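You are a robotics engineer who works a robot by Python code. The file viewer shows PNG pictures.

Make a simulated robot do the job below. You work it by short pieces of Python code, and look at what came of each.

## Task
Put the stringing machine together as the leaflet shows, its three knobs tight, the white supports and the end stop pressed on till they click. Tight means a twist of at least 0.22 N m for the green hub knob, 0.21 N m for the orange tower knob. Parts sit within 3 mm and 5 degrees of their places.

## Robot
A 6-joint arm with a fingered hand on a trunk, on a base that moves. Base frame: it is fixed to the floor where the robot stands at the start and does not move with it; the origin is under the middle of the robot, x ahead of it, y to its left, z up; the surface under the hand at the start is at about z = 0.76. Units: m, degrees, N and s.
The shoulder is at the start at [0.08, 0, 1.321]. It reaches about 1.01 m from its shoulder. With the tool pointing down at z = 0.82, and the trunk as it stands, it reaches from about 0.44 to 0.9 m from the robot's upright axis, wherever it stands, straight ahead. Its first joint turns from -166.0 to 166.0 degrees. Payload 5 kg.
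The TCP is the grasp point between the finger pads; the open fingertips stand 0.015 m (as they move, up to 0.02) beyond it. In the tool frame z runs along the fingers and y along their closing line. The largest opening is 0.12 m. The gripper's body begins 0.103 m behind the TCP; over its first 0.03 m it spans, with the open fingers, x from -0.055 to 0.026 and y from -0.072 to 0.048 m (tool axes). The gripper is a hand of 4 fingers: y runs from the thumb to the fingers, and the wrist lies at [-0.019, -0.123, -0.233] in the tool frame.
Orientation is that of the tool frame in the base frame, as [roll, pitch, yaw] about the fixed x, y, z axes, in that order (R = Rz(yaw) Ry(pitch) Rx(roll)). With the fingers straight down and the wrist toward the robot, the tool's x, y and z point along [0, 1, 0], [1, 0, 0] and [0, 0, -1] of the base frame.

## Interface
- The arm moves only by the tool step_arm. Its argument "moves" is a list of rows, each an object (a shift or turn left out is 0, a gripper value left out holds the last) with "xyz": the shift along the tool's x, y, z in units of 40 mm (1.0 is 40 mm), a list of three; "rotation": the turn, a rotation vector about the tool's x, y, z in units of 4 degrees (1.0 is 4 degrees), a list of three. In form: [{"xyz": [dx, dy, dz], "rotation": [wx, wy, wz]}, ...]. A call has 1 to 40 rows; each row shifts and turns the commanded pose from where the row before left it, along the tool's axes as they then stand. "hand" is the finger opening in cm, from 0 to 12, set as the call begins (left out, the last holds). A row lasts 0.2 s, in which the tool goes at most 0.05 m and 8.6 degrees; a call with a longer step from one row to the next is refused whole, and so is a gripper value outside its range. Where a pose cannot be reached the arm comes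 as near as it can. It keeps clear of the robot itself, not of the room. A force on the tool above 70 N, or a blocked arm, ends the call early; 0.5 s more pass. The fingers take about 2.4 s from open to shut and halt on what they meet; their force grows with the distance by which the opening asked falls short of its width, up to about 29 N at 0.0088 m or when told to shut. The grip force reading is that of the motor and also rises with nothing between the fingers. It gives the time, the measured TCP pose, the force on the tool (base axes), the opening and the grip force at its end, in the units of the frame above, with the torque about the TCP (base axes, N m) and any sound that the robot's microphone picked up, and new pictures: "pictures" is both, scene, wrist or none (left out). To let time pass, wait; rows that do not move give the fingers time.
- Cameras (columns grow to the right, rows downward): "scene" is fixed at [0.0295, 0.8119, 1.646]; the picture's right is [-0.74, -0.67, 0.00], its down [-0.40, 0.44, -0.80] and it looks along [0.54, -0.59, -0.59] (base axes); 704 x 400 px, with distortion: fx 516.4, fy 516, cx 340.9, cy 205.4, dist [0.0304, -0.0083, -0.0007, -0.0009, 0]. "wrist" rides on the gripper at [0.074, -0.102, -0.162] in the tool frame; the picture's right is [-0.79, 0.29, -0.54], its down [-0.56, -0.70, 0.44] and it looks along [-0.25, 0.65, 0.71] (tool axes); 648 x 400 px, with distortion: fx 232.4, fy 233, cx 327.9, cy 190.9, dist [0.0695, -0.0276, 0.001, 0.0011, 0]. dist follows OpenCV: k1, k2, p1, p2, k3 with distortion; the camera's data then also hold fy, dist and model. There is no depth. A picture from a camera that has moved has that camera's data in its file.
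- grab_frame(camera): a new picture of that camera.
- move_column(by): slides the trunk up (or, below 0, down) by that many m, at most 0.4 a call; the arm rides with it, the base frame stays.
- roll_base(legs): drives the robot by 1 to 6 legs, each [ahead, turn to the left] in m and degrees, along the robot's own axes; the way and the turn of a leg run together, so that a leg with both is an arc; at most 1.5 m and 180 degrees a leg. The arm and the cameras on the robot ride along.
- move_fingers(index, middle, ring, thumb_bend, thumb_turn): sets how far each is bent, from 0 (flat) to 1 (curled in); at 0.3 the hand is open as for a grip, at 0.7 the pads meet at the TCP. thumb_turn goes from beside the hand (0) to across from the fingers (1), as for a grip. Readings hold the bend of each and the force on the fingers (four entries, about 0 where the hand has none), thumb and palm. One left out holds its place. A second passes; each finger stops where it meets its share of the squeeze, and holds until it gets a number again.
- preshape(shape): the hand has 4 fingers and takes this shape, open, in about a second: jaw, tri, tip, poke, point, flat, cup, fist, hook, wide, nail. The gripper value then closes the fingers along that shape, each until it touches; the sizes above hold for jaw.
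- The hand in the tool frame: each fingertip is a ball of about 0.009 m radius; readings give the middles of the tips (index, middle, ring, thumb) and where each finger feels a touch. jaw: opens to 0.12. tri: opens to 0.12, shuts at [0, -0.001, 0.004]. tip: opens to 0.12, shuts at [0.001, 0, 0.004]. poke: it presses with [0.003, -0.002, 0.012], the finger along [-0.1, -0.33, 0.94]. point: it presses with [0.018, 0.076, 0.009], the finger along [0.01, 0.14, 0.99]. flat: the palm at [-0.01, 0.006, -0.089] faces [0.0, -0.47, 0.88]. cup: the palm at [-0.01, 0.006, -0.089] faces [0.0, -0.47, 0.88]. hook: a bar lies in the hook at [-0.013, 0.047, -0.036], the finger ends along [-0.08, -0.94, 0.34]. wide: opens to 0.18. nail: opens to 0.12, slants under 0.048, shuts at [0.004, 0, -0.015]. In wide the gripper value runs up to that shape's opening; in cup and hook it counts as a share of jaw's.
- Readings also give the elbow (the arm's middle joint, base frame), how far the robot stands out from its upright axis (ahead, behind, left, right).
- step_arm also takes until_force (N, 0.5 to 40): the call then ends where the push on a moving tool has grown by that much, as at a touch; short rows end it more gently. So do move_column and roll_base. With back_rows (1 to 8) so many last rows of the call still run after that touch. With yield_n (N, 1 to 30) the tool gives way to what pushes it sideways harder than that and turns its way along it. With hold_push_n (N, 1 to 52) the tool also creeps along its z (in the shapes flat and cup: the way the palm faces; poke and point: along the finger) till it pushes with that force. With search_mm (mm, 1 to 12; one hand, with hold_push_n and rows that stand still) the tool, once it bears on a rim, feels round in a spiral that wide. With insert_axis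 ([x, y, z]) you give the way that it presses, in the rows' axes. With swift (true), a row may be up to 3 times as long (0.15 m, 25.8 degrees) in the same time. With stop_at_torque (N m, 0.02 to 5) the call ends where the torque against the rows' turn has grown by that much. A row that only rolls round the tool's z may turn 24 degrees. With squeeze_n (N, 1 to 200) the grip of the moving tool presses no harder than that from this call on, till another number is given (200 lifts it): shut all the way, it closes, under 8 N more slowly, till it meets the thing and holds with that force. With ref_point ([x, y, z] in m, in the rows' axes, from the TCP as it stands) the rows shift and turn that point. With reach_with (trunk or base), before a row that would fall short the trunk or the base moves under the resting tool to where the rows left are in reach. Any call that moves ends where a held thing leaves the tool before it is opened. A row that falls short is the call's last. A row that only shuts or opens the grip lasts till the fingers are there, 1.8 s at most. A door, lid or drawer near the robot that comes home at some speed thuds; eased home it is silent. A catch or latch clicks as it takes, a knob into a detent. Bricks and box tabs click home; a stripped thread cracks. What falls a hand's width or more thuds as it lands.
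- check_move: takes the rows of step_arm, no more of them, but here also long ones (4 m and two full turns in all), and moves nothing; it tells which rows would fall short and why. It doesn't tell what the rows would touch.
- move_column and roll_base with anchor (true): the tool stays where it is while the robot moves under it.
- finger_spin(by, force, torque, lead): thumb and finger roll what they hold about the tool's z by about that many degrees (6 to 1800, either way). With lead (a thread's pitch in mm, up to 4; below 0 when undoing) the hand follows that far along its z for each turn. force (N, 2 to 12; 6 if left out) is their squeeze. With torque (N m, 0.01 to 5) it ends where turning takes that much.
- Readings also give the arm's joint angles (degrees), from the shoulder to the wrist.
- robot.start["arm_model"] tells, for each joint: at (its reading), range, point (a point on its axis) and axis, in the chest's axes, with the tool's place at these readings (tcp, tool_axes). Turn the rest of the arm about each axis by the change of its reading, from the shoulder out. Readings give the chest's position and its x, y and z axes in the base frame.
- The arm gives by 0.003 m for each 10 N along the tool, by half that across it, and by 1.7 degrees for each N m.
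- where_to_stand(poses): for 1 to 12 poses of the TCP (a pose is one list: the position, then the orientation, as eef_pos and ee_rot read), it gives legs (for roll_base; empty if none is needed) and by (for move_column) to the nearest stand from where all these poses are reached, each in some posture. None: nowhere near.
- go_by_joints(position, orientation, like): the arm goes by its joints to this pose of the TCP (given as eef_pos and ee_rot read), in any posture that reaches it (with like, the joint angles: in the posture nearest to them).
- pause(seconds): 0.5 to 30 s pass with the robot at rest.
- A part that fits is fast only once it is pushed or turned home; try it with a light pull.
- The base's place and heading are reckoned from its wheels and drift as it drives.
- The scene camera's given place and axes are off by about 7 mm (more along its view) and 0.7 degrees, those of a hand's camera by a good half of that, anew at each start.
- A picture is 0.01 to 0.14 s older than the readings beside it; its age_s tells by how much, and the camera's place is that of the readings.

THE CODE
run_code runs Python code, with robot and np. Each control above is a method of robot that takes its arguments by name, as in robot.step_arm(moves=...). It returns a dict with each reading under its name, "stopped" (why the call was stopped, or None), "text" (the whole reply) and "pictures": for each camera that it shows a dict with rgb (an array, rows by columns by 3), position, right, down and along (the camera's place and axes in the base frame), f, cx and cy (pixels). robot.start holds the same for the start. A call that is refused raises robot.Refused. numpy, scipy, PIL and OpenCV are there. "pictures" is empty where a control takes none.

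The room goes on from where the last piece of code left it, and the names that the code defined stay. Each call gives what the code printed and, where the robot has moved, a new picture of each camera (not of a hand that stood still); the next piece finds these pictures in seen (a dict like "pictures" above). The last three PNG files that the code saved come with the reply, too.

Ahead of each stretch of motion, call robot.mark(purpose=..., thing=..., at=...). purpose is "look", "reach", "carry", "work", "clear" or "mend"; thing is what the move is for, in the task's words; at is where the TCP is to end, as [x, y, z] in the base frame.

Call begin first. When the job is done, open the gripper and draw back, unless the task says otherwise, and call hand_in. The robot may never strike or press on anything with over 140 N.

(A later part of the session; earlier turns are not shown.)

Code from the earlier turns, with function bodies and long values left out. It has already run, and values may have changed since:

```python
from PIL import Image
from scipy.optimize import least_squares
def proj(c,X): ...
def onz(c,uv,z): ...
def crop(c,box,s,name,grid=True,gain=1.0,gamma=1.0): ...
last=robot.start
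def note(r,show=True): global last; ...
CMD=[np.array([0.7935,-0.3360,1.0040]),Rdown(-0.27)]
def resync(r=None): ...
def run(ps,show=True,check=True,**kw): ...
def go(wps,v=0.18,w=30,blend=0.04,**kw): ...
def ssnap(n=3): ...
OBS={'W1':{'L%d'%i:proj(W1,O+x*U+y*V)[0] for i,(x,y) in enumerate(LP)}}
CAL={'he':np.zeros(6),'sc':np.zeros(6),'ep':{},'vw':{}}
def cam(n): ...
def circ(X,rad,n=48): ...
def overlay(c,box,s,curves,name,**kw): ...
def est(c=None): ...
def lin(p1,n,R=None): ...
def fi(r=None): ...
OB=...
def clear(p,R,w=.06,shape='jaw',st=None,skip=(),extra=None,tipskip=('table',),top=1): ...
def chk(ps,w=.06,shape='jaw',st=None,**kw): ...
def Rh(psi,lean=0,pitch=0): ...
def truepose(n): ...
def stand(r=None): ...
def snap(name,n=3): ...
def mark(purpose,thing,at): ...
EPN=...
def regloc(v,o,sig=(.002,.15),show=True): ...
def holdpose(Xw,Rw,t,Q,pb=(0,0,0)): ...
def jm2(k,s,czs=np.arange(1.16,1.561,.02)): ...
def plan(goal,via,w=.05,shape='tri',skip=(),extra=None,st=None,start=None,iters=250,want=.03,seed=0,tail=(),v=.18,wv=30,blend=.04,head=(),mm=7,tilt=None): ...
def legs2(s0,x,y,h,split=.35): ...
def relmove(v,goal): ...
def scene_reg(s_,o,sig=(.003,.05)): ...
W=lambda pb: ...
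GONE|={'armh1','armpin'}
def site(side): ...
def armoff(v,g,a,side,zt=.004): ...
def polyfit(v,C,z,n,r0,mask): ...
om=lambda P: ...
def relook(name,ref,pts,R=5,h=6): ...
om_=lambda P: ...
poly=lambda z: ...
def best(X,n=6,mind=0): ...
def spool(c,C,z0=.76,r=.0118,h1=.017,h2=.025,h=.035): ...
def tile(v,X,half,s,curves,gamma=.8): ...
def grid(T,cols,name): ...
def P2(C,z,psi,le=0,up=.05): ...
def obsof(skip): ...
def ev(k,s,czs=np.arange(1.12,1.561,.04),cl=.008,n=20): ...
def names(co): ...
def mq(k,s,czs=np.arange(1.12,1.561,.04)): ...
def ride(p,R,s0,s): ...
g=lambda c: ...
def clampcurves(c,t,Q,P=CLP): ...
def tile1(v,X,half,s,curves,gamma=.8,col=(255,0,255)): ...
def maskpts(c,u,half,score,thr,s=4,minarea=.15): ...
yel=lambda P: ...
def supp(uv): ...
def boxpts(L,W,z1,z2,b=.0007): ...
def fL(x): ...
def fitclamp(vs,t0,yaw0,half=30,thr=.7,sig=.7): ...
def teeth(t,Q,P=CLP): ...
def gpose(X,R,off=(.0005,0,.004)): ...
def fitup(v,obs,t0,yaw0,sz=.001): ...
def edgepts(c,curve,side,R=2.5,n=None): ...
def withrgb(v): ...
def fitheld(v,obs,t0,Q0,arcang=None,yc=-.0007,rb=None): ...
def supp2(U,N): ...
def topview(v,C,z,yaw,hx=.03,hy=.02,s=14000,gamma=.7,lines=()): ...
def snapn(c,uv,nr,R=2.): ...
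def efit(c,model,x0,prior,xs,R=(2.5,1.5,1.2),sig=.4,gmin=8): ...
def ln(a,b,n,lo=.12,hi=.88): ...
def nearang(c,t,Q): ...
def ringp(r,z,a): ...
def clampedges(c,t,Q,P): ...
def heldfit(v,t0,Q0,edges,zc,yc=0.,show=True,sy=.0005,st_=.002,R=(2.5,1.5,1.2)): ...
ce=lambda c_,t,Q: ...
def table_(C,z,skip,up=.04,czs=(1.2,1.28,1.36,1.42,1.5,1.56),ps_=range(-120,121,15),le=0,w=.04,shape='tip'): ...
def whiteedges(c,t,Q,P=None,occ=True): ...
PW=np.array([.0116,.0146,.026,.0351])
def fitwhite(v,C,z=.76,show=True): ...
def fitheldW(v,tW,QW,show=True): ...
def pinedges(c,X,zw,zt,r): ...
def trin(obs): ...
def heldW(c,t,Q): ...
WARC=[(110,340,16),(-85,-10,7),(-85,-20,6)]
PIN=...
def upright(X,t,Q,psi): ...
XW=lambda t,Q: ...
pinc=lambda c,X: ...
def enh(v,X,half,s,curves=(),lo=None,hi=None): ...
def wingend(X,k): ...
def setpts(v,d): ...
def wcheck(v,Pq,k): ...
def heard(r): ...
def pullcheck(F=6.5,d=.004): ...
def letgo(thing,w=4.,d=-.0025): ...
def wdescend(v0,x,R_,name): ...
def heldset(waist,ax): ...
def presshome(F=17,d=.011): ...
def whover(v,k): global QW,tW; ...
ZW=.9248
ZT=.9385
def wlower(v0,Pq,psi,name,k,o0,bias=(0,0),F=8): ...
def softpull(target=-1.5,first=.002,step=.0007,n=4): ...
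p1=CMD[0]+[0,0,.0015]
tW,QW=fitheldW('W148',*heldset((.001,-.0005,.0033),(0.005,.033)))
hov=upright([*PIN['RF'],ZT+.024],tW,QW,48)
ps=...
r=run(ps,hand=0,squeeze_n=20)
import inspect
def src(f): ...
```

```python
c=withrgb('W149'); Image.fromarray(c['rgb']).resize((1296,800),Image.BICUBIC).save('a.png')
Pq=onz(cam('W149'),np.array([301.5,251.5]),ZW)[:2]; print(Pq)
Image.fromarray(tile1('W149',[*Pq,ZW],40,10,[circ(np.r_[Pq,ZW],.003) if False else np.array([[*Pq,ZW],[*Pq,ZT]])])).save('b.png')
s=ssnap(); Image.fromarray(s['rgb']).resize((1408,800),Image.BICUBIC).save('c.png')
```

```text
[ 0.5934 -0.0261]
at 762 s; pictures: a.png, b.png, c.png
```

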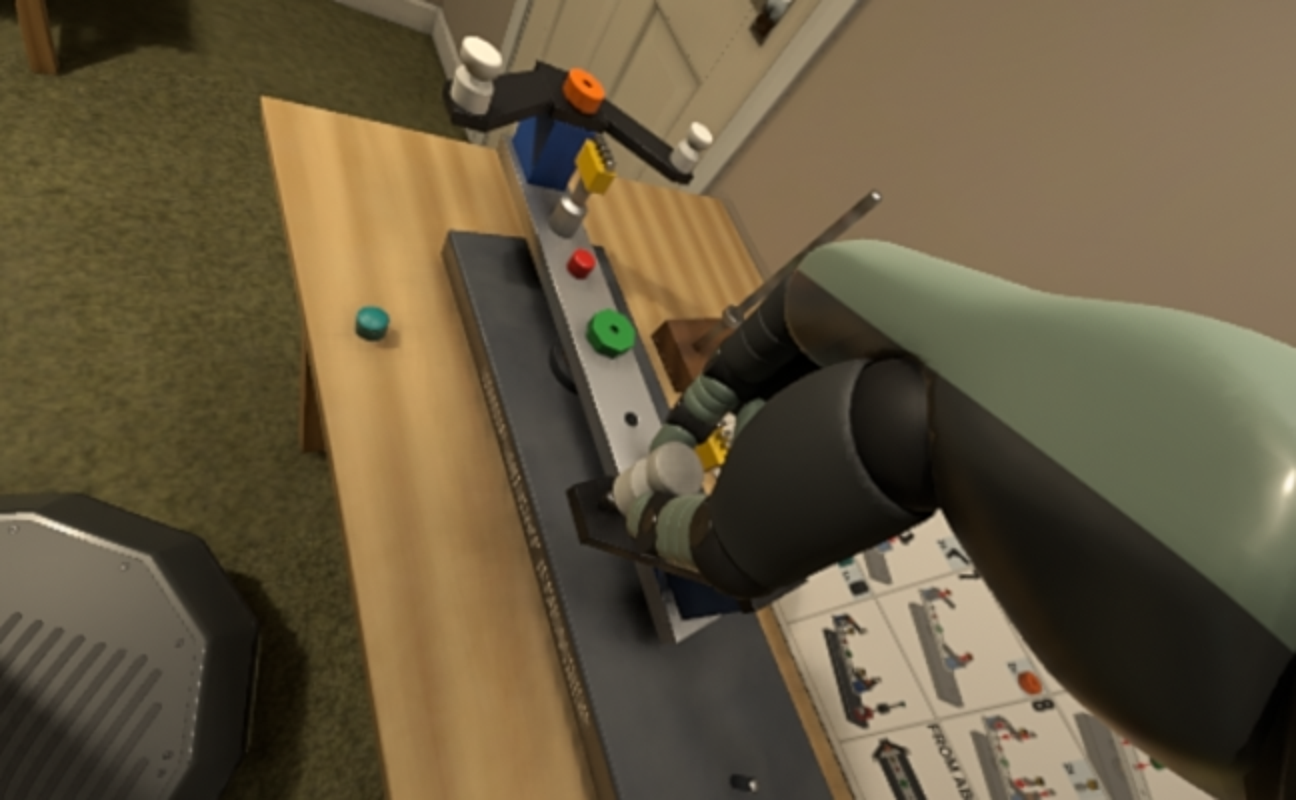

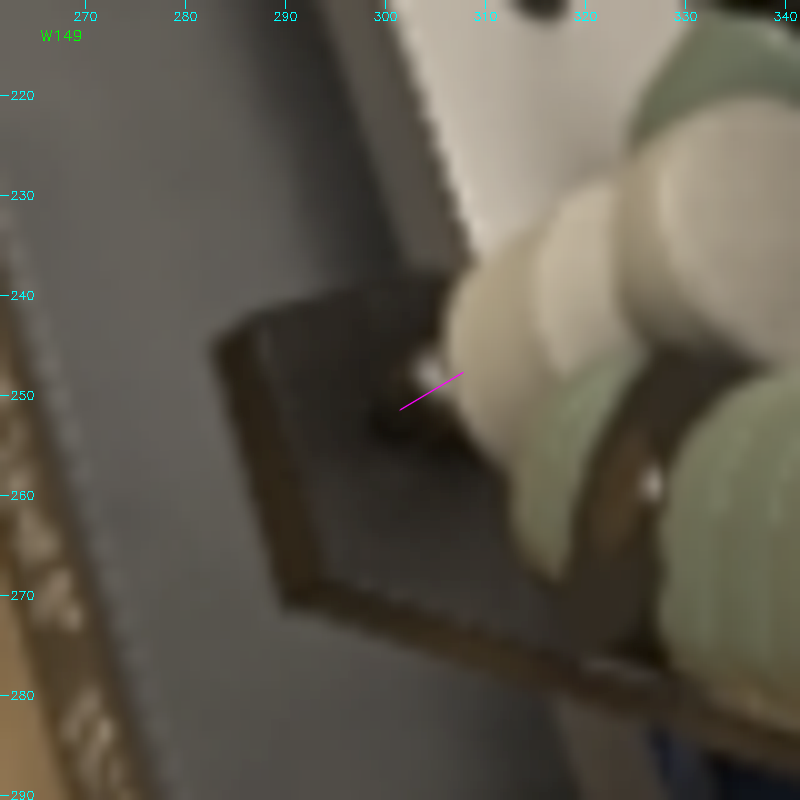

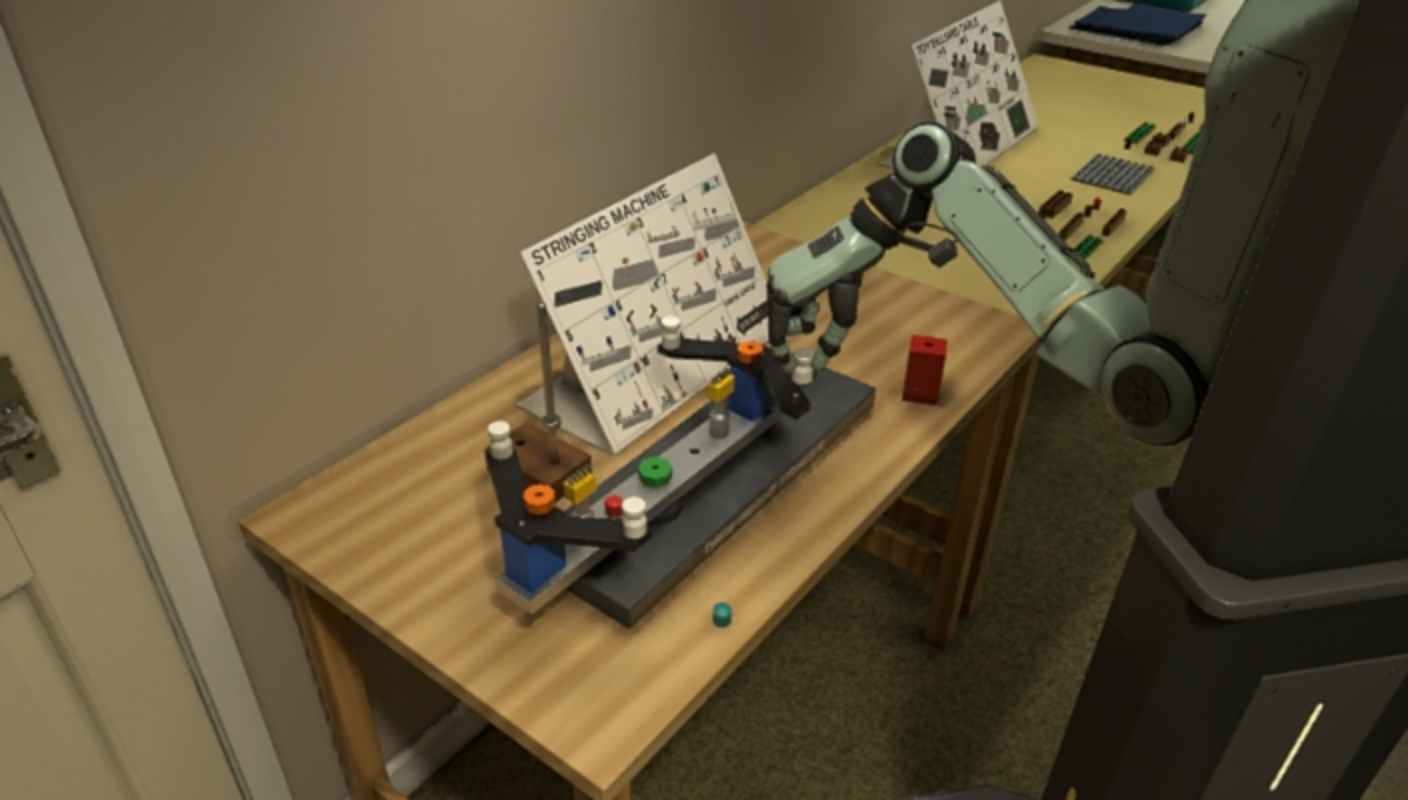

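```python
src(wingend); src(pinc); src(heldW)
c=cam('W149')
cv_=pinc(c,Pq)+[wingend(Pq,'RF')]
grid([tile1('W149',[*Pq,ZW],24,16,cv_,gamma=.45),tile1('W149',[*Pq,ZW],24,16,[],gamma=.45)],2,'a.png')
```

```text
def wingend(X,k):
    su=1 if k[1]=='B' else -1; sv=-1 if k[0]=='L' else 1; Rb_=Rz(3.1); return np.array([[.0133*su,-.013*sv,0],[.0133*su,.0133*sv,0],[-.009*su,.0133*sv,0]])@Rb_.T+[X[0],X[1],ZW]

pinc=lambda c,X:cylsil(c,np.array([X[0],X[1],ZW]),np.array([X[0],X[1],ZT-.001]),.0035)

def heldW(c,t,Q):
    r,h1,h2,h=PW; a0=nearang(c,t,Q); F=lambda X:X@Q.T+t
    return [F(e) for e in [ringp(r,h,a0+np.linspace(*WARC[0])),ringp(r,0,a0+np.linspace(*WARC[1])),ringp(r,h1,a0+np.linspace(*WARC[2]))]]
at 762 s; pictures: a.png
```

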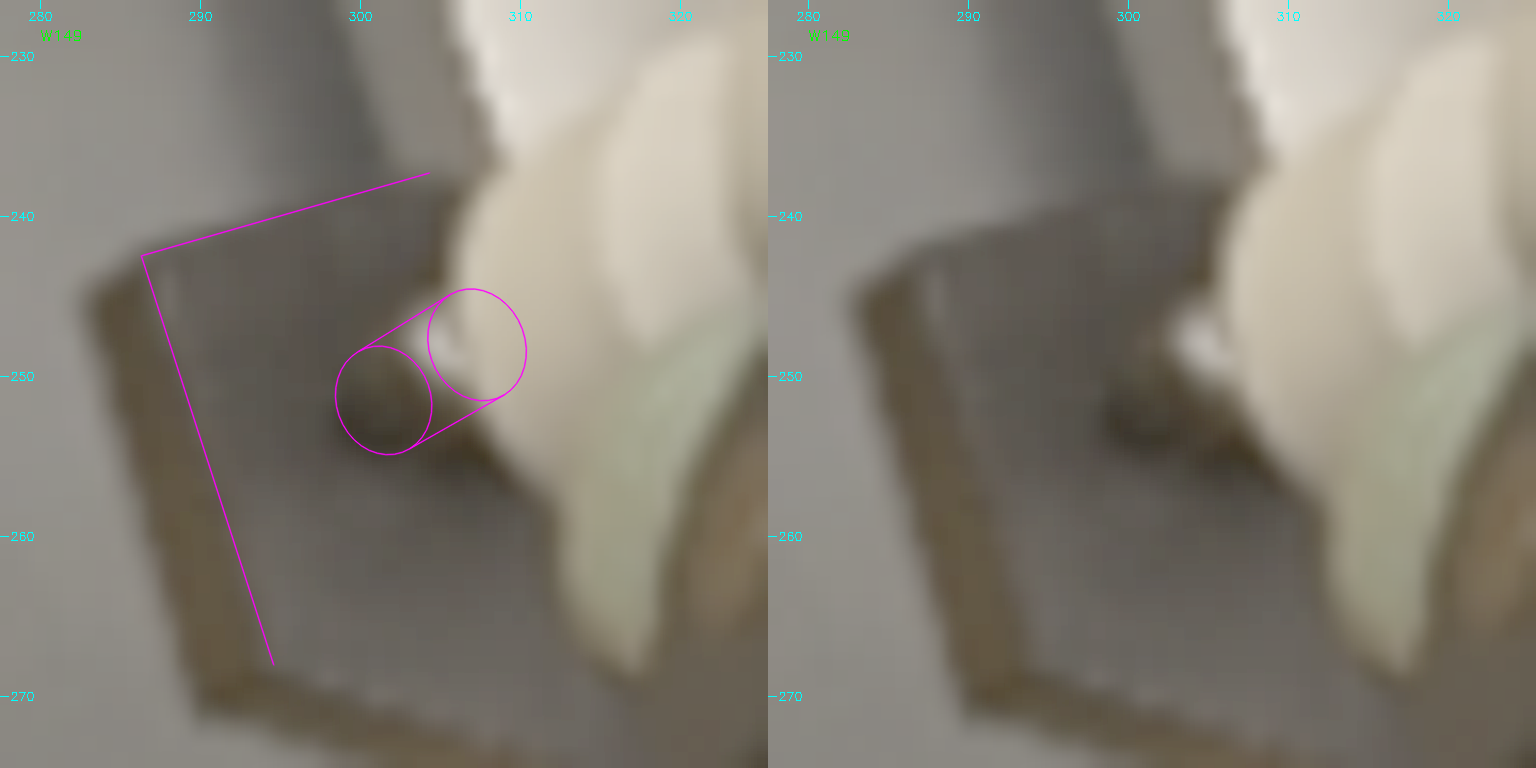

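```python
pt=setpts('W149',{'rf_c1':((285.5,243.5),ZW-.004),'rf_c2':((291.5,269.5),ZW-.005),'rf_pin':((301.5,251.5),ZW)})
CMD[0],CMD[1]=truepose('W149')
g_=upright([*Pq,ZT+.003],tW,QW,48); print(g_[0]-CMD[0])
mark('carry','white support',g_[0])
r=go([g_],v=.04); fi()
o=relook('W150','W149',pt); print(o); wcheck('W150',Pq,'RF')
```

```text
[ 0.0046  0.0046 -0.0207]
t 763.6 pos [0.5957, -0.0304, 0.963] rot [178.6, -0.6, 137.8] F [0.0, 0.4, -0.3] T [-0.02, -0.03, -0.05] w 0.0158 ff 20.1 q [-21.4, -6.1, 0.0, 113.2, 34.3, -88.7, -59.1] stop None
{'touch': [[0.0025, 0.012, 0.0041], None, None, [-0.0004, -0.0094, 0.003]], "joints allow a turn about the tool's z of": [130.0, -50.0]}
   meas-cmd mm [-0.1  2.2 -0.9] deg [ 0.23 -0.26  0.29]
   tips [0.0019, 0.0172, 0.0037] [-0.011, -0.0028, -0.0686] [0.0001, -0.0143, 0.0029] forces [19.0, 0.0, 0.1, 0.1, 18.9, 0.0] bend [0.65, 1.0, 1.0, 0.66, 1.0]
regloc W150 [ 0.1 -1.   1.3] [-0.02 -0.02 -0.  ] {'rf_c1': [-0.1, 0.2], 'rf_c2': [-0.2, 0.2], 'rf_pin': [3.0, -2.9]}
{'rf_c1': array([291.2152, 243.5934]), 'rf_c2': array([298.1224, 271.7077]), 'rf_pin': array([305.3399, 255.2455])}
base [ 0.5935 -0.0257  0.9428] off mm [0.1 0.4] axis [-0.007 -0.004  1.   ]
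at 764 s; pictures: scene, wrist, a.png
```

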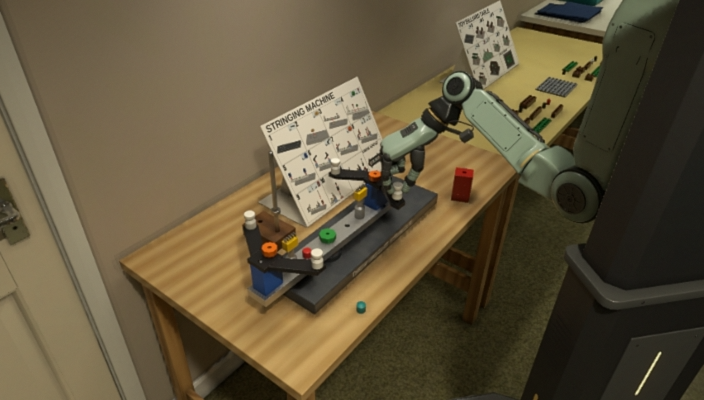

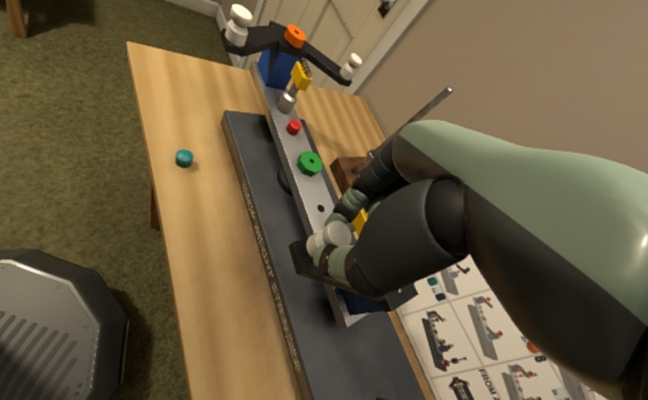

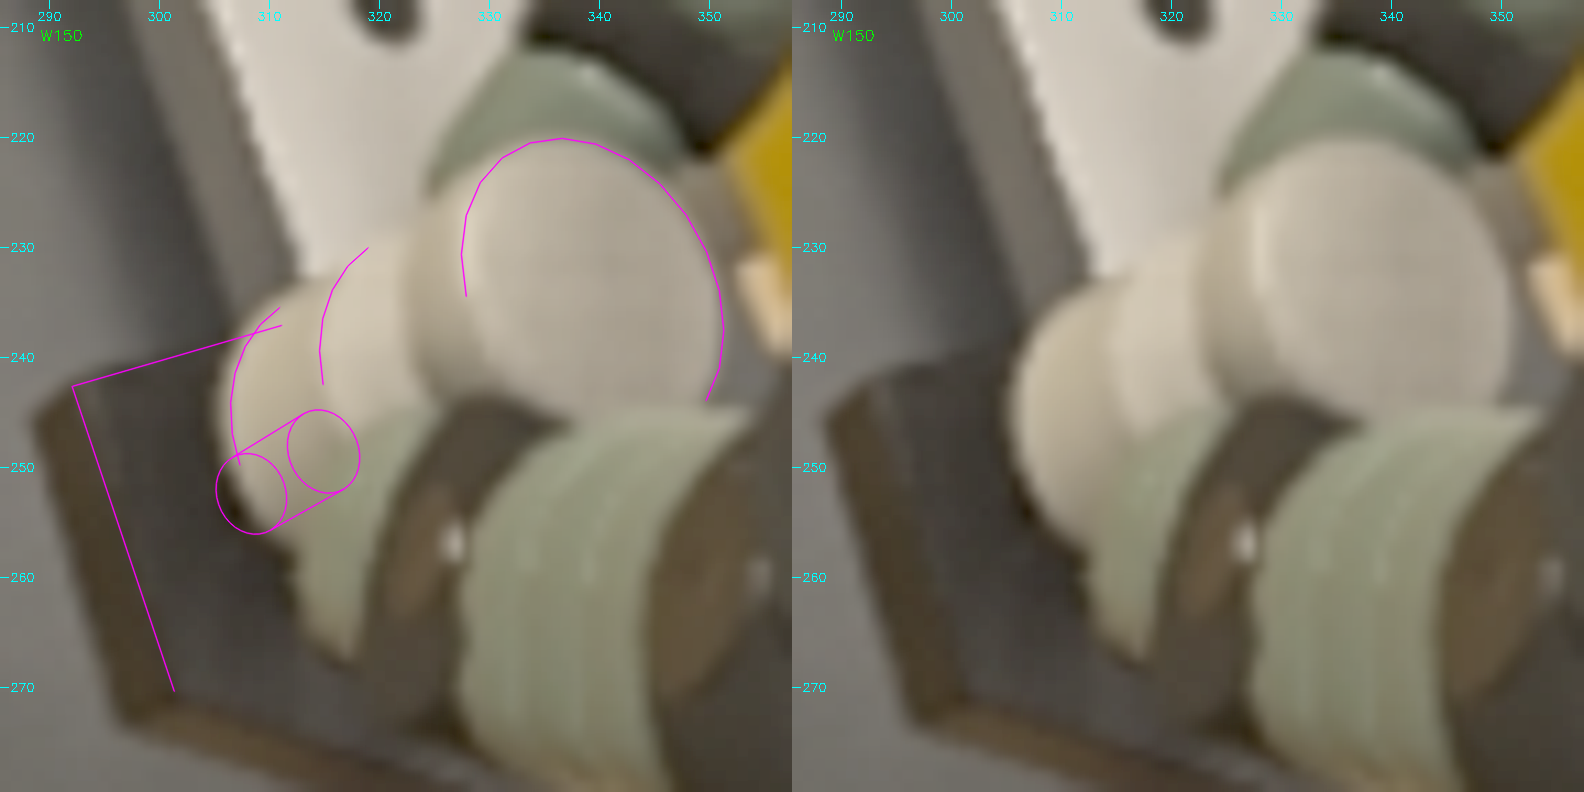

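```python
print(PW,WARC)
t2,Q2,E=heldfit('W150',tW,QW,heldW,zc=.02,yc=(tW+QW@[0,0,.02])[1]); print(t2.round(4),Q2[:,2].round(3),(t2+Q2@[0,0,.02]).round(4))
t1,Q1,E=heldfit('W149',tW,QW,heldW,zc=.02,yc=(tW+QW@[0,0,.02])[1]); print(t1.round(4),Q1[:,2].round(3))
a=crop(withrgb('W149'),(295,210,360,275),12,None,gamma=.7); b=crop(withrgb('W150'),(295,210,360,275),12,None,gamma=.7)
Image.fromarray(np.hstack([a,b])).save('a.png')
```

```text
[0.0116 0.0146 0.026  0.0351] [(110, 340, 16), (-85, -10, 7), (-85, -20, 6)]
W150 shift [ 0.5 -0.  -0. ] rot [-0.2  0.3  0. ] sd [0.3 0.4 0.6] [1.  0.4 5. ] med 0.12
[ 0.0023 -0.0005  0.0224] [ 0.006  0.015 -1.   ] [ 0.0024 -0.0002  0.0024]
W149 shift [ 0.  -0.1 -0.1] rot [-0.  0.  0.] sd [0.3 0.4 0.6] [1.  0.5 5. ] med 0.28
[ 0.0018 -0.0006  0.0223] [ 0.011  0.018 -1.   ]
at 764 s; pictures: a.png
```

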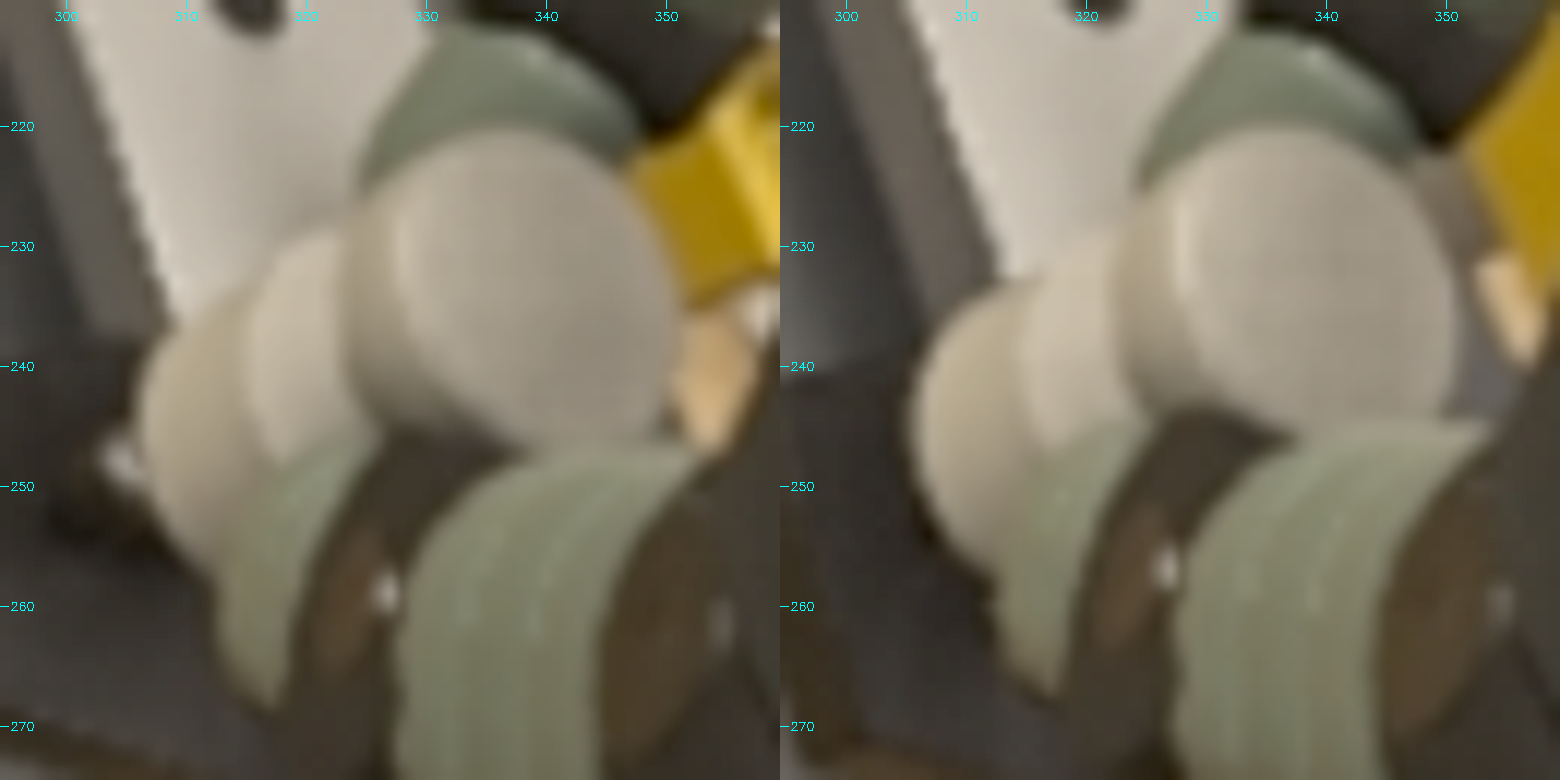

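```python
tW,QW=t2,Q2
o.pop('rf_pin'); OBS['W150'].pop('rf_pin',None); regloc('W150',o)
o,tw=wlower('W150',Pq,48,'W151','RF',o)
```

```text
regloc W150 [ 0.4 -1.   0.5] [-0.01 -0.01 -0.01] {'rf_c1': [0.0, -0.1], 'rf_c2': [-0.0, 0.1]}
t 765.2 pos [0.5958, -0.0316, 0.9628] rot [179.1, -0.5, 137.7] F [0.0, -0.3, 1.2] T [0.0, 0.0, 0.04] w 0.0159 ff 19.5 q [-21.6, -5.9, 0.0, 113.0, 33.8, -89.0, -58.8] stop stopped in row 6: the force on the tool changed by as much as was asked; the commanded pose now lies on the row's line, as far along as the tool got
{'touch': [[0.0014, 0.012, 0.0035], None, None, [-0.0001, -0.0097, 0.0028]], "joints allow a turn about the tool's z of": [130.0, -50.0], 'stopped in row 6': "the force on the tool changed by as much as was asked; the commanded pose now lies on the row's line, as far along as the tool got"}
   tips [0.0019, 0.0172, 0.0037] [-0.011, -0.0028, -0.0686] [0.0001, -0.0143, 0.0029] forces [19.7, 0.1, 0.1, 0.0, 19.7, 0.0] bend [0.65, 1.0, 1.0, 0.66, 1.0]
regloc W151 [ 0.8 -0.6  1.2] [-0.01 -0.03 -0.01] {'rf_c1': [-0.0, -0.2], 'rf_c2': [0.1, 0.2]}
base [ 0.5932 -0.0261  0.9414] off mm [-0.2 -0. ] axis [ 0.    -0.003  1.   ]
at 765 s; pictures: scene, wrist, a.png
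```

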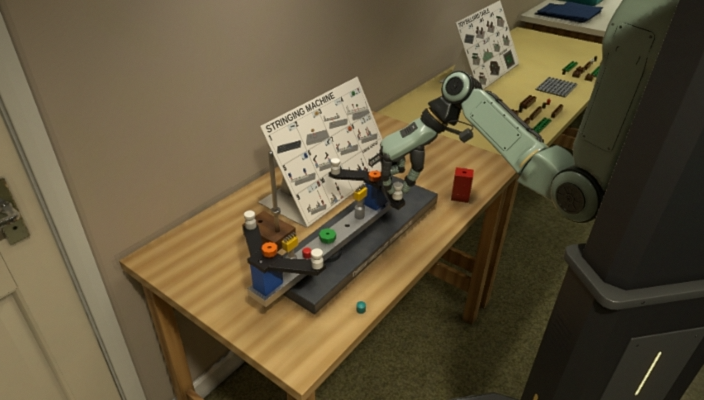

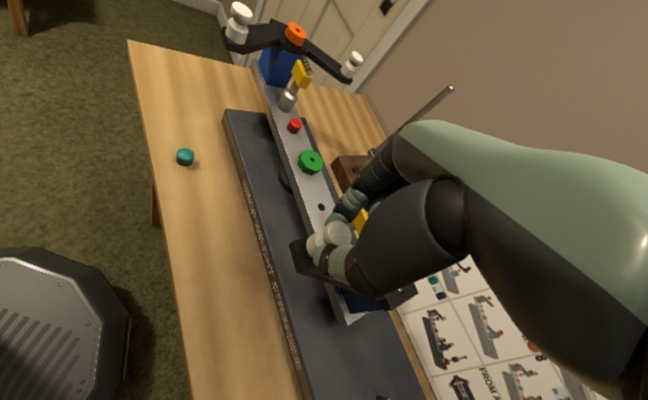

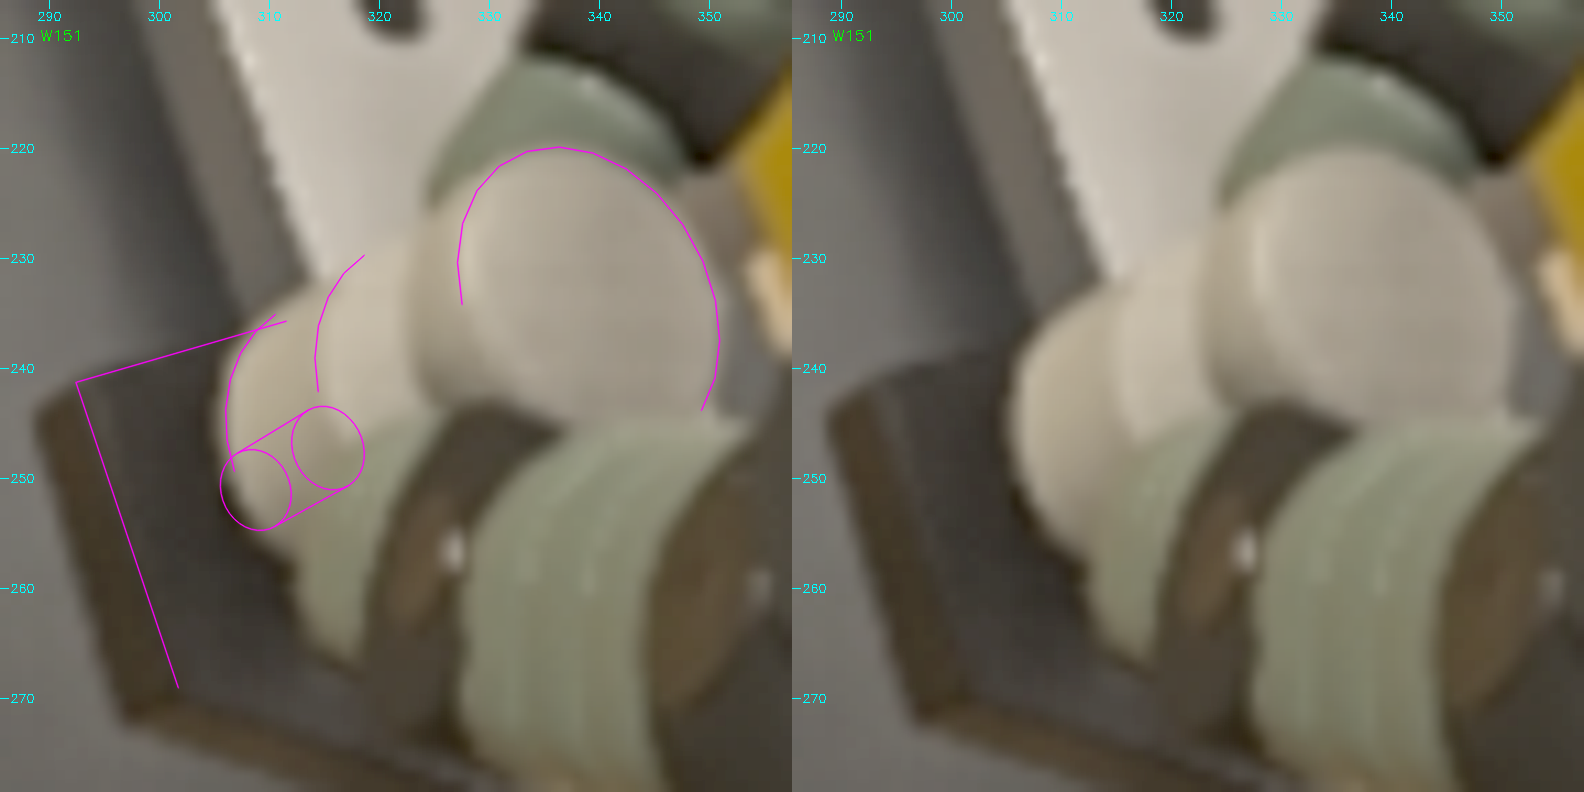

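```python
c=cam('W151'); p,R=truepose('W151')
t3,Q3,E=heldfit('W151',tW,QW,heldW,zc=.02,yc=(tW+QW@[0,0,.02])[1]); tw=p+R@t3; print(tw, (R@Q3)[:,2])
for dz in (0,.0015,tw[2]-ZT):
    c9=cam('W149'); zz=ZW+dz
    A9=[onz(c9,np.array(pt[k]),z+dz) for k,z in (('rf_c1',ZW-.004),('rf_c2',ZW-.005))]; P9=onz(c9,np.array([301.5,251.5]),zz)
    A1=[onz(c,o[k],z+dz) for k,z in (('rf_c1',ZW-.004),('rf_c2',ZW-.005))]
    P1=P9+np.mean(A1,0)-np.mean(A9,0)
    print(round(dz,4),'sep',np.linalg.norm(A9[0]-A9[1]).round(4),np.linalg.norm(A1[0]-A1[1]).round(4),'P9',P9.round(4),'P1',P1.round(4),'need',((P1-tw)[:2]*1e3).round(1))
print(CAL['vw'].get('W149'),CAL['ep'].get(EPN),last['wrist_force'],last.get('wrist_torque'))
print([ (k,v) for k,v in last.items() if 'torque' in k.lower()])
```

```text
W151 shift [ 0.3 -0.2 -0.6] rot [-0.4  0.2  0. ] sd [0.3 0.4 0.6] [1.  0.4 5. ] med 0.17
[ 0.5929 -0.0259  0.942 ] [-0.002  -0.011   0.9999]
0 sep 0.0263 0.026 P9 [ 0.5934 -0.0261  0.9248] P1 [ 0.5934 -0.0261  0.9248] need [ 0.4 -0.2]
0.0015 sep 0.0261 0.0258 P9 [ 0.5925 -0.0263  0.9263] P1 [ 0.5925 -0.0263  0.9263] need [-0.5 -0.4]
0.0035 sep 0.0259 0.0255 P9 [ 0.5913 -0.0266  0.9283] P1 [ 0.5912 -0.0266  0.9283] need [-1.7 -0.6]
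[-0.0003 -0.0008 -0.0003 -0.0015  0.001   0.0002] [-0.0006  0.0066  0.0087] [0.0, -0.3, 1.2] [0.0, 0.0, 0.04]
[('wrist_torque', [0.0, 0.0, 0.04])]
at 765 s; pictures: none, as the robot has not moved
```

```python
CMD[0],CMD[1]=truepose('W151'); R1=CMD[1].copy()
p1=CMD[0]+[-.0016,-.0005,.0005]
ps=lin(p1,2)+[(p1,R1)]+[(p1-[0,0,.002*i],R1) for i in range(1,11)]
r=run(ps,until_force=8); fi()
tW,QW=t3,Q3; Pq=np.array([.5913,-.0266])
o=relook('W152','W151',o); tw=wcheck('W152',Pq,'RF')
```

```text
t 768.3 pos [0.5937, -0.0317, 0.9486] rot [178.7, -0.5, 137.8] F [0.1, -0.1, -0.8] T [0.08, -0.1, -0.01] w 0.0159 ff 19.8 q [-21.3, -6.6, 0.0, 111.3, 34.1, -86.9, -60.5] stop stopped in row 13: the force on the tool changed by as much as was asked; the commanded pose now lies on the row's line, as far along as the tool got
{'touch': [[0.0024, 0.0117, 0.0045], None, None, [0.0013, -0.01, 0.0012]], "joints allow a turn about the tool's z of": [140.0, -50.0], 'heard': 'snap', 'stopped in row 13': "the force on the tool changed by as much as was asked; the commanded pose now lies on the row's line, as far along as the tool got"}
   tips [0.002, 0.0163, 0.0043] [-0.011, -0.0028, -0.0686] [0.0009, -0.0149, 0.0035] forces [20.0, 0.0, 0.1, 0.1, 20.4, 0.0] bend [0.65, 1.0, 1.0, 0.66, 1.0]
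regloc W152 [ 1.1 -2.   1. ] [-0.03 -0.03 -0.01] {'rf_c1': [-0.1, -0.1], 'rf_c2': [0.1, 0.1]}
base [ 0.5917 -0.0262  0.9281] off mm [0.4 0.4] axis [-0.004 -0.015  1.   ]
at 768 s; pictures: scene, wrist, a.png
```

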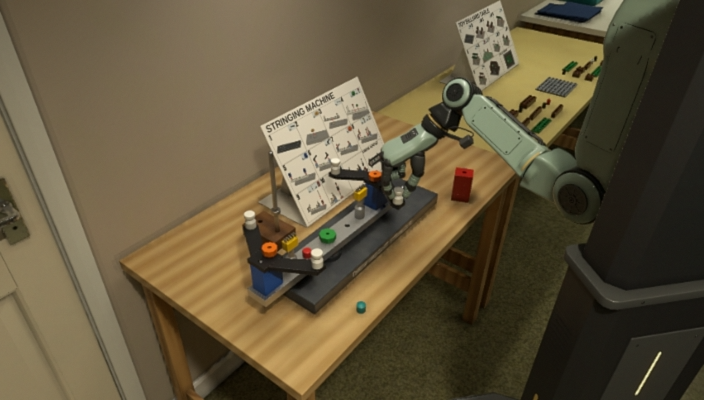

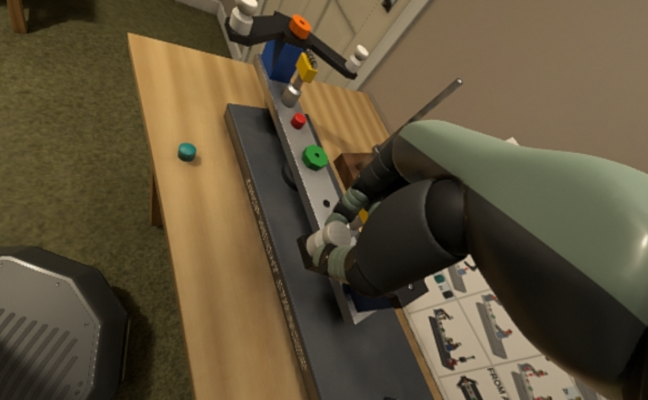

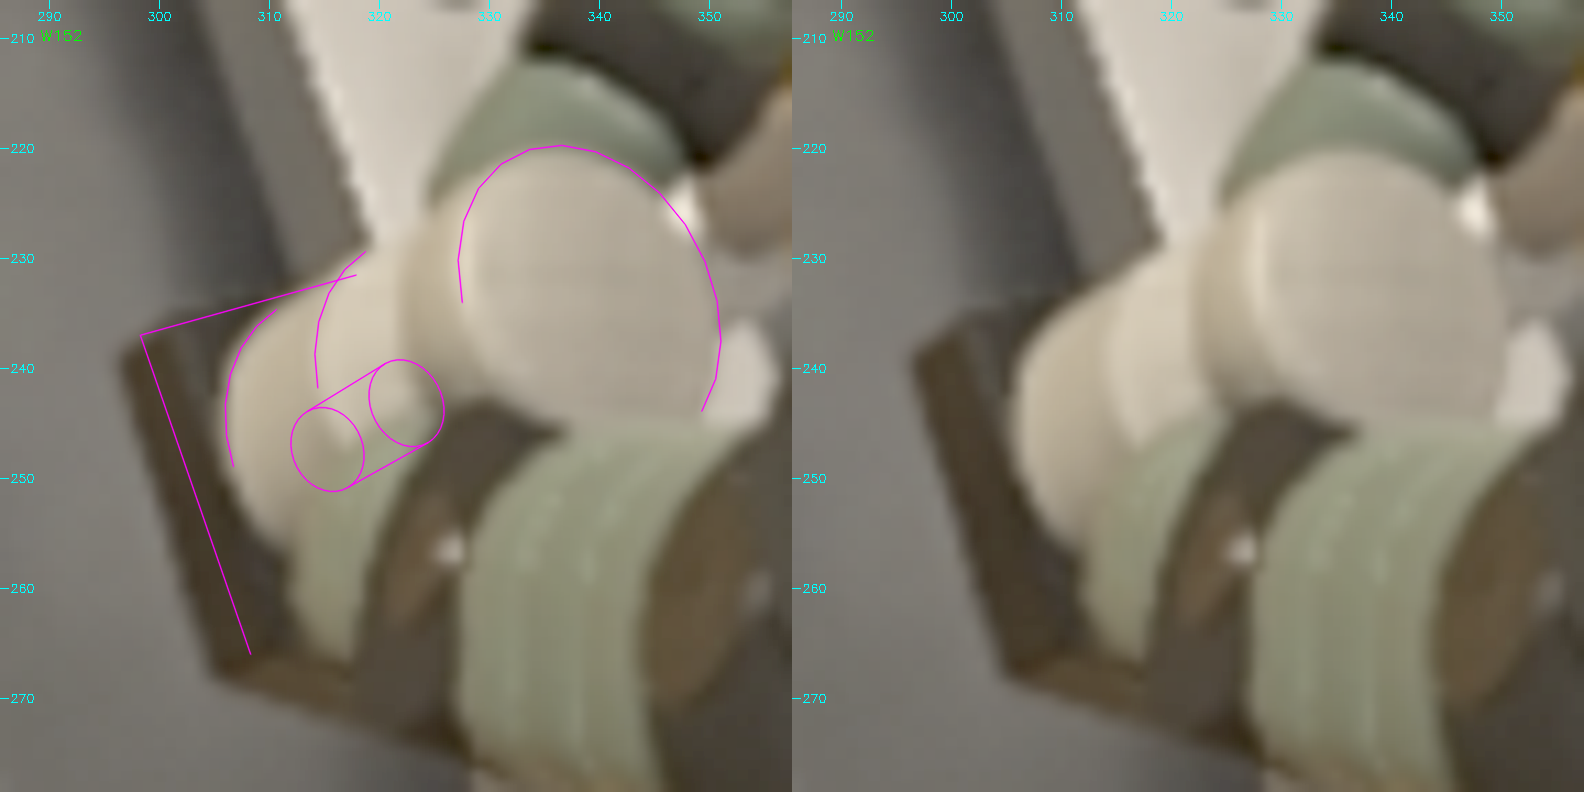

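```python
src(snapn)
def linefit(v,A,B,z,R=4,n=40,show=True):
    c=dict(cam(v)); c['rgb']=withrgb(v)['rgb']
    A,B=np.array([*A,z]),np.array([*B,z])
    for R_ in (R,2,1.5):
        X=A+(B-A)*np.linspace(0,1,n)[:,None]; U=proj(c,X); tg=np.gradient(U,axis=0); N=np.c_[tg[:,1],-tg[:,0]]; N/=np.linalg.norm(N,axis=1)[:,None]
        d,g_=snapn(c,U,N,R_); E=U+d[:,None]*N
        W=np.array([onz(c,e,z) for e in E]); 
        s=least_squares(lambda x:(W[:,0]-(x[0]+x[1]*W[:,1]))/.0004,[A[0],0],loss='soft_l1').x
        A[0]=s[0]+s[1]*A[1]; B[0]=s[0]+s[1]*B[1]
    res=W[:,0]-(s[0]+s[1]*W[:,1])
    if show: print(v,'z',z,'yaw %.2f'%(-np.degrees(np.arctan(s[1]))),'x at y=.121: %.4f'%(s[0]+s[1]*.121),'med res %.2f mm'%(np.median(abs(res))*1e3))
    return np.array([A+(B-A)*t for t in np.linspace(0,1,20)])
c=cam('W152')
for uv,z in (((227,106),.797),((307,395),.797),((254,57),.8418),((318,226),.8418),((356,320),.8418),((333,195),.8418),((300,107),.8418)): print(uv,onz(c,np.array(uv,float),z).round(4))
crop(withrgb('W152'),(200,0,420,400),3,'a.png',gamma=.7);
```

```text
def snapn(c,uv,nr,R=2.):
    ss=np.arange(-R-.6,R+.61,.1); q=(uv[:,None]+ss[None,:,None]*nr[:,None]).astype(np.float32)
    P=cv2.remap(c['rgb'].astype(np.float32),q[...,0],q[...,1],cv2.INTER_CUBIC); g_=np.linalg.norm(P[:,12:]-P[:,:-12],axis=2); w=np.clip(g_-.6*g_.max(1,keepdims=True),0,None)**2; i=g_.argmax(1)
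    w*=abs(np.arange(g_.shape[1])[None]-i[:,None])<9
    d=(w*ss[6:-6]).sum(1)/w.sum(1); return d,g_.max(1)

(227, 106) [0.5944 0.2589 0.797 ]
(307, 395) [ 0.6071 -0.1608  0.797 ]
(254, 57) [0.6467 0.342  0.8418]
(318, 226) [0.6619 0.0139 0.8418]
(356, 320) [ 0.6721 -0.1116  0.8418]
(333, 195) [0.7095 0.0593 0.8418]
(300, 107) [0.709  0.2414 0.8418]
at 768 s; pictures: a.png
```

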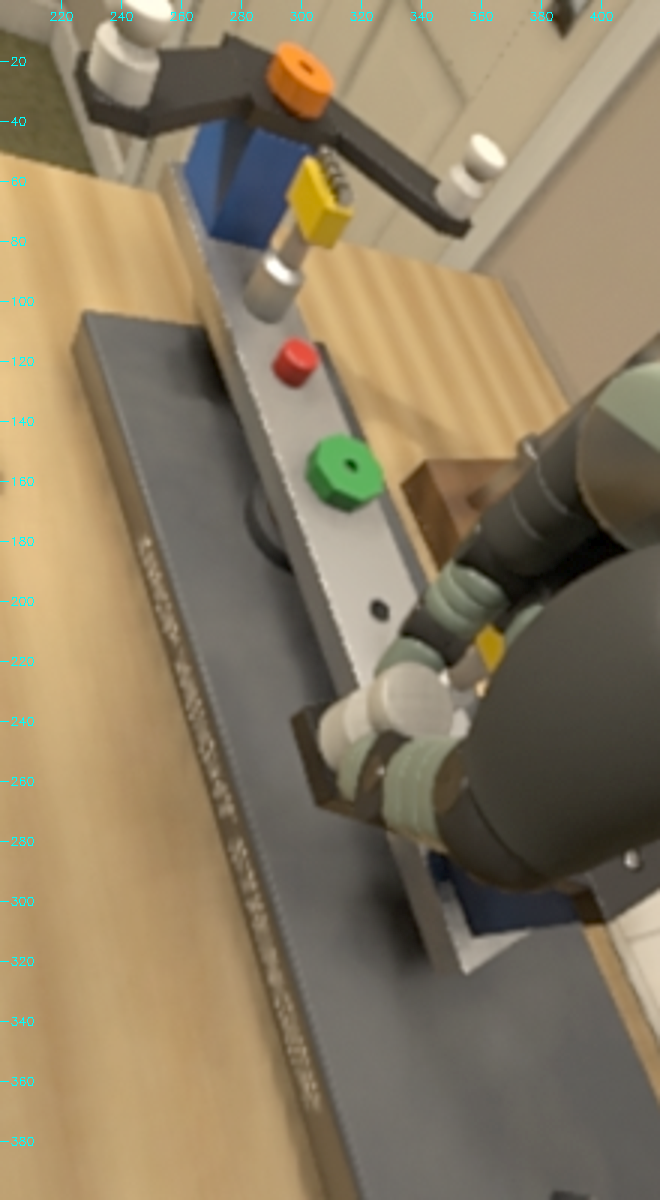

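```python
def uvline(v,a,b,z,**k):
    c=cam(v); return linefit(v,onz(c,np.array(a,float),z)[:2],onz(c,np.array(b,float),z)[:2],z,**k)
v='W152'
L1=uvline(v,(230,110),(317,395),.797,R=2)     # plate top front edge
L2=uvline(v,(226,122),(306,392),.772,R=2.5)     # plate bottom front edge
L3=uvline(v,(272,98),(317,222),.8418,R=2)     # bar top front edge
L4=uvline(v,(307,116),(319,144),.8418,R=2,n=12)     # bar top back edge
L5=uvline(v,(349,305),(354,320),.8418,R=2,n=8)
L6=uvline(v,(274,122),(310,228),.8298,R=2)     # bar bottom front edge
overlay(dict(cam(v),rgb=withrgb(v)['rgb']),(200,40,400,400),4,[L1,L2,L3,L4,L5,L6],'a.png',gamma=.7);
P=np.vstack([L3,L5]); print('bar yaw both ends',-np.degrees(np.arctan(np.polyfit(P[:,1],P[:,0],1)[0])))
```

```text
W152 z 0.797 yaw 2.36 x at y=.121: 0.6034 med res 0.86 mm
W152 z 0.772 yaw 3.38 x at y=.121: 0.6010 med res 0.44 mm
W152 z 0.8418 yaw 2.04 x at y=.121: 0.6591 med res 0.20 mm
W152 z 0.8418 yaw 1.63 x at y=.121: 0.7159 med res 0.24 mm
W152 z 0.8418 yaw 2.48 x at y=.121: 0.6576 med res 0.08 mm
W152 z 0.8298 yaw 2.00 x at y=.121: 0.6543 med res 0.21 mm
bar yaw both ends 2.084366132553897
at 768 s; pictures: a.png
```

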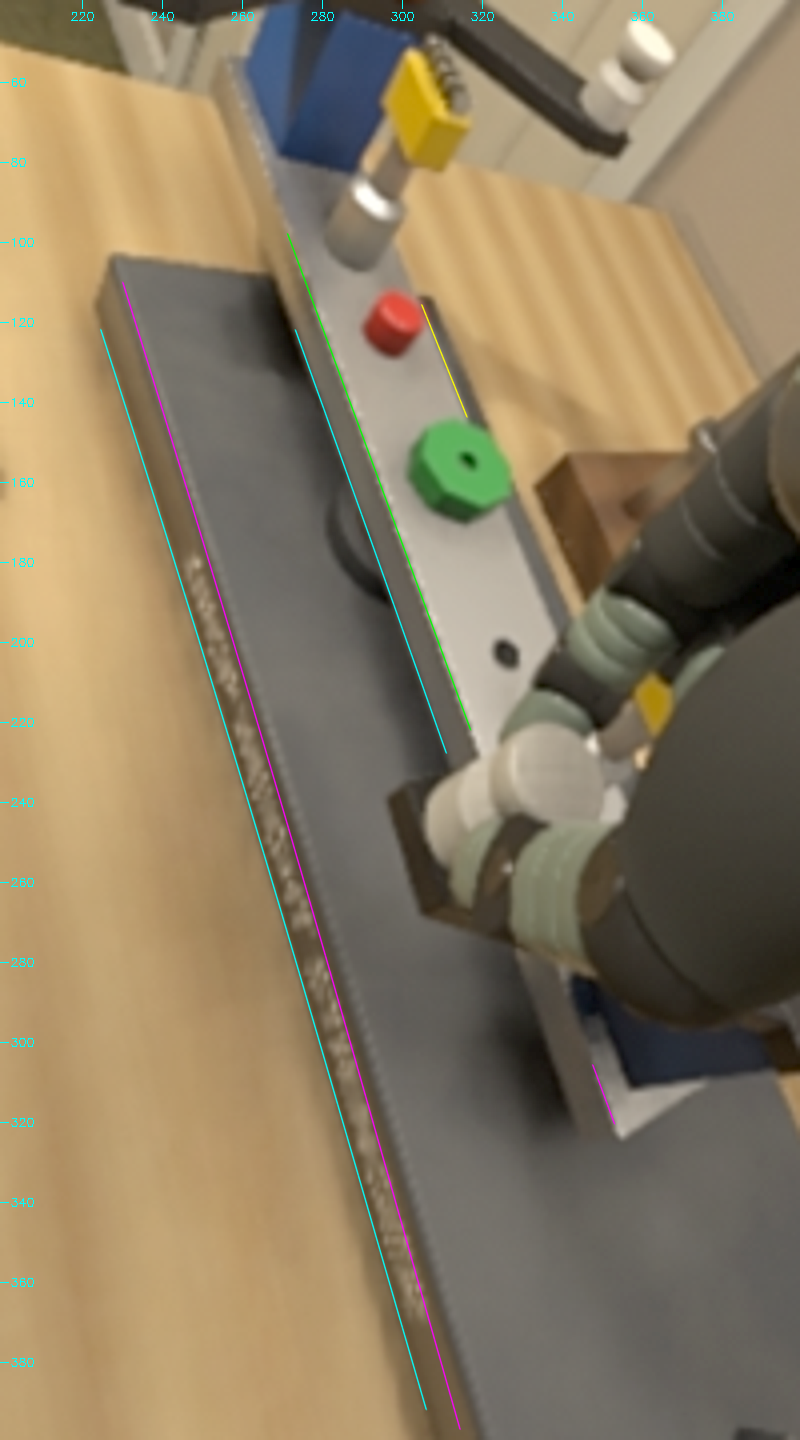

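```python
L1=uvline(v,(231,110),(321,395),.797,R=1.2)
L1b=uvline(v,(231.5,110),(249,168),.797,R=1.2,n=15); L1c=uvline(v,(313,372),(321,397),.797,R=1.5,n=10)
L7=uvline(v,(308.5,116),(322,143),.797,R=1.5,n=12); L8=uvline(v,(396,315),(436,390),.797,R=3,n=20)
for P in (np.vstack([L1b,L1c]),np.vstack([L7,L8])): print('plate yaw both ends',-np.degrees(np.arctan(np.polyfit(P[:,1],P[:,0],1)[0])),np.polyval(np.polyfit(P[:,1],P[:,0],1),.121))
overlay(dict(cam(v),rgb=withrgb(v)['rgb']),(200,80,460,400),4,[L1,L1b,L1c,L7,L8],'a.png',gamma=.7);
```

```text
W152 z 0.797 yaw 3.39 x at y=.121: 0.6047 med res 0.18 mm
W152 z 0.797 yaw 3.17 x at y=.121: 0.6045 med res 0.06 mm
W152 z 0.797 yaw 3.21 x at y=.121: 0.6059 med res 0.20 mm
W152 z 0.797 yaw 3.92 x at y=.121: 0.7740 med res 0.27 mm
W152 z 0.797 yaw 16.18 x at y=.121: 0.7086 med res 1.77 mm
plate yaw both ends 3.42222513552125 0.6048765105443539
plate yaw both ends 4.769347755805309 0.7751701985762194
at 768 s; pictures: a.png
```

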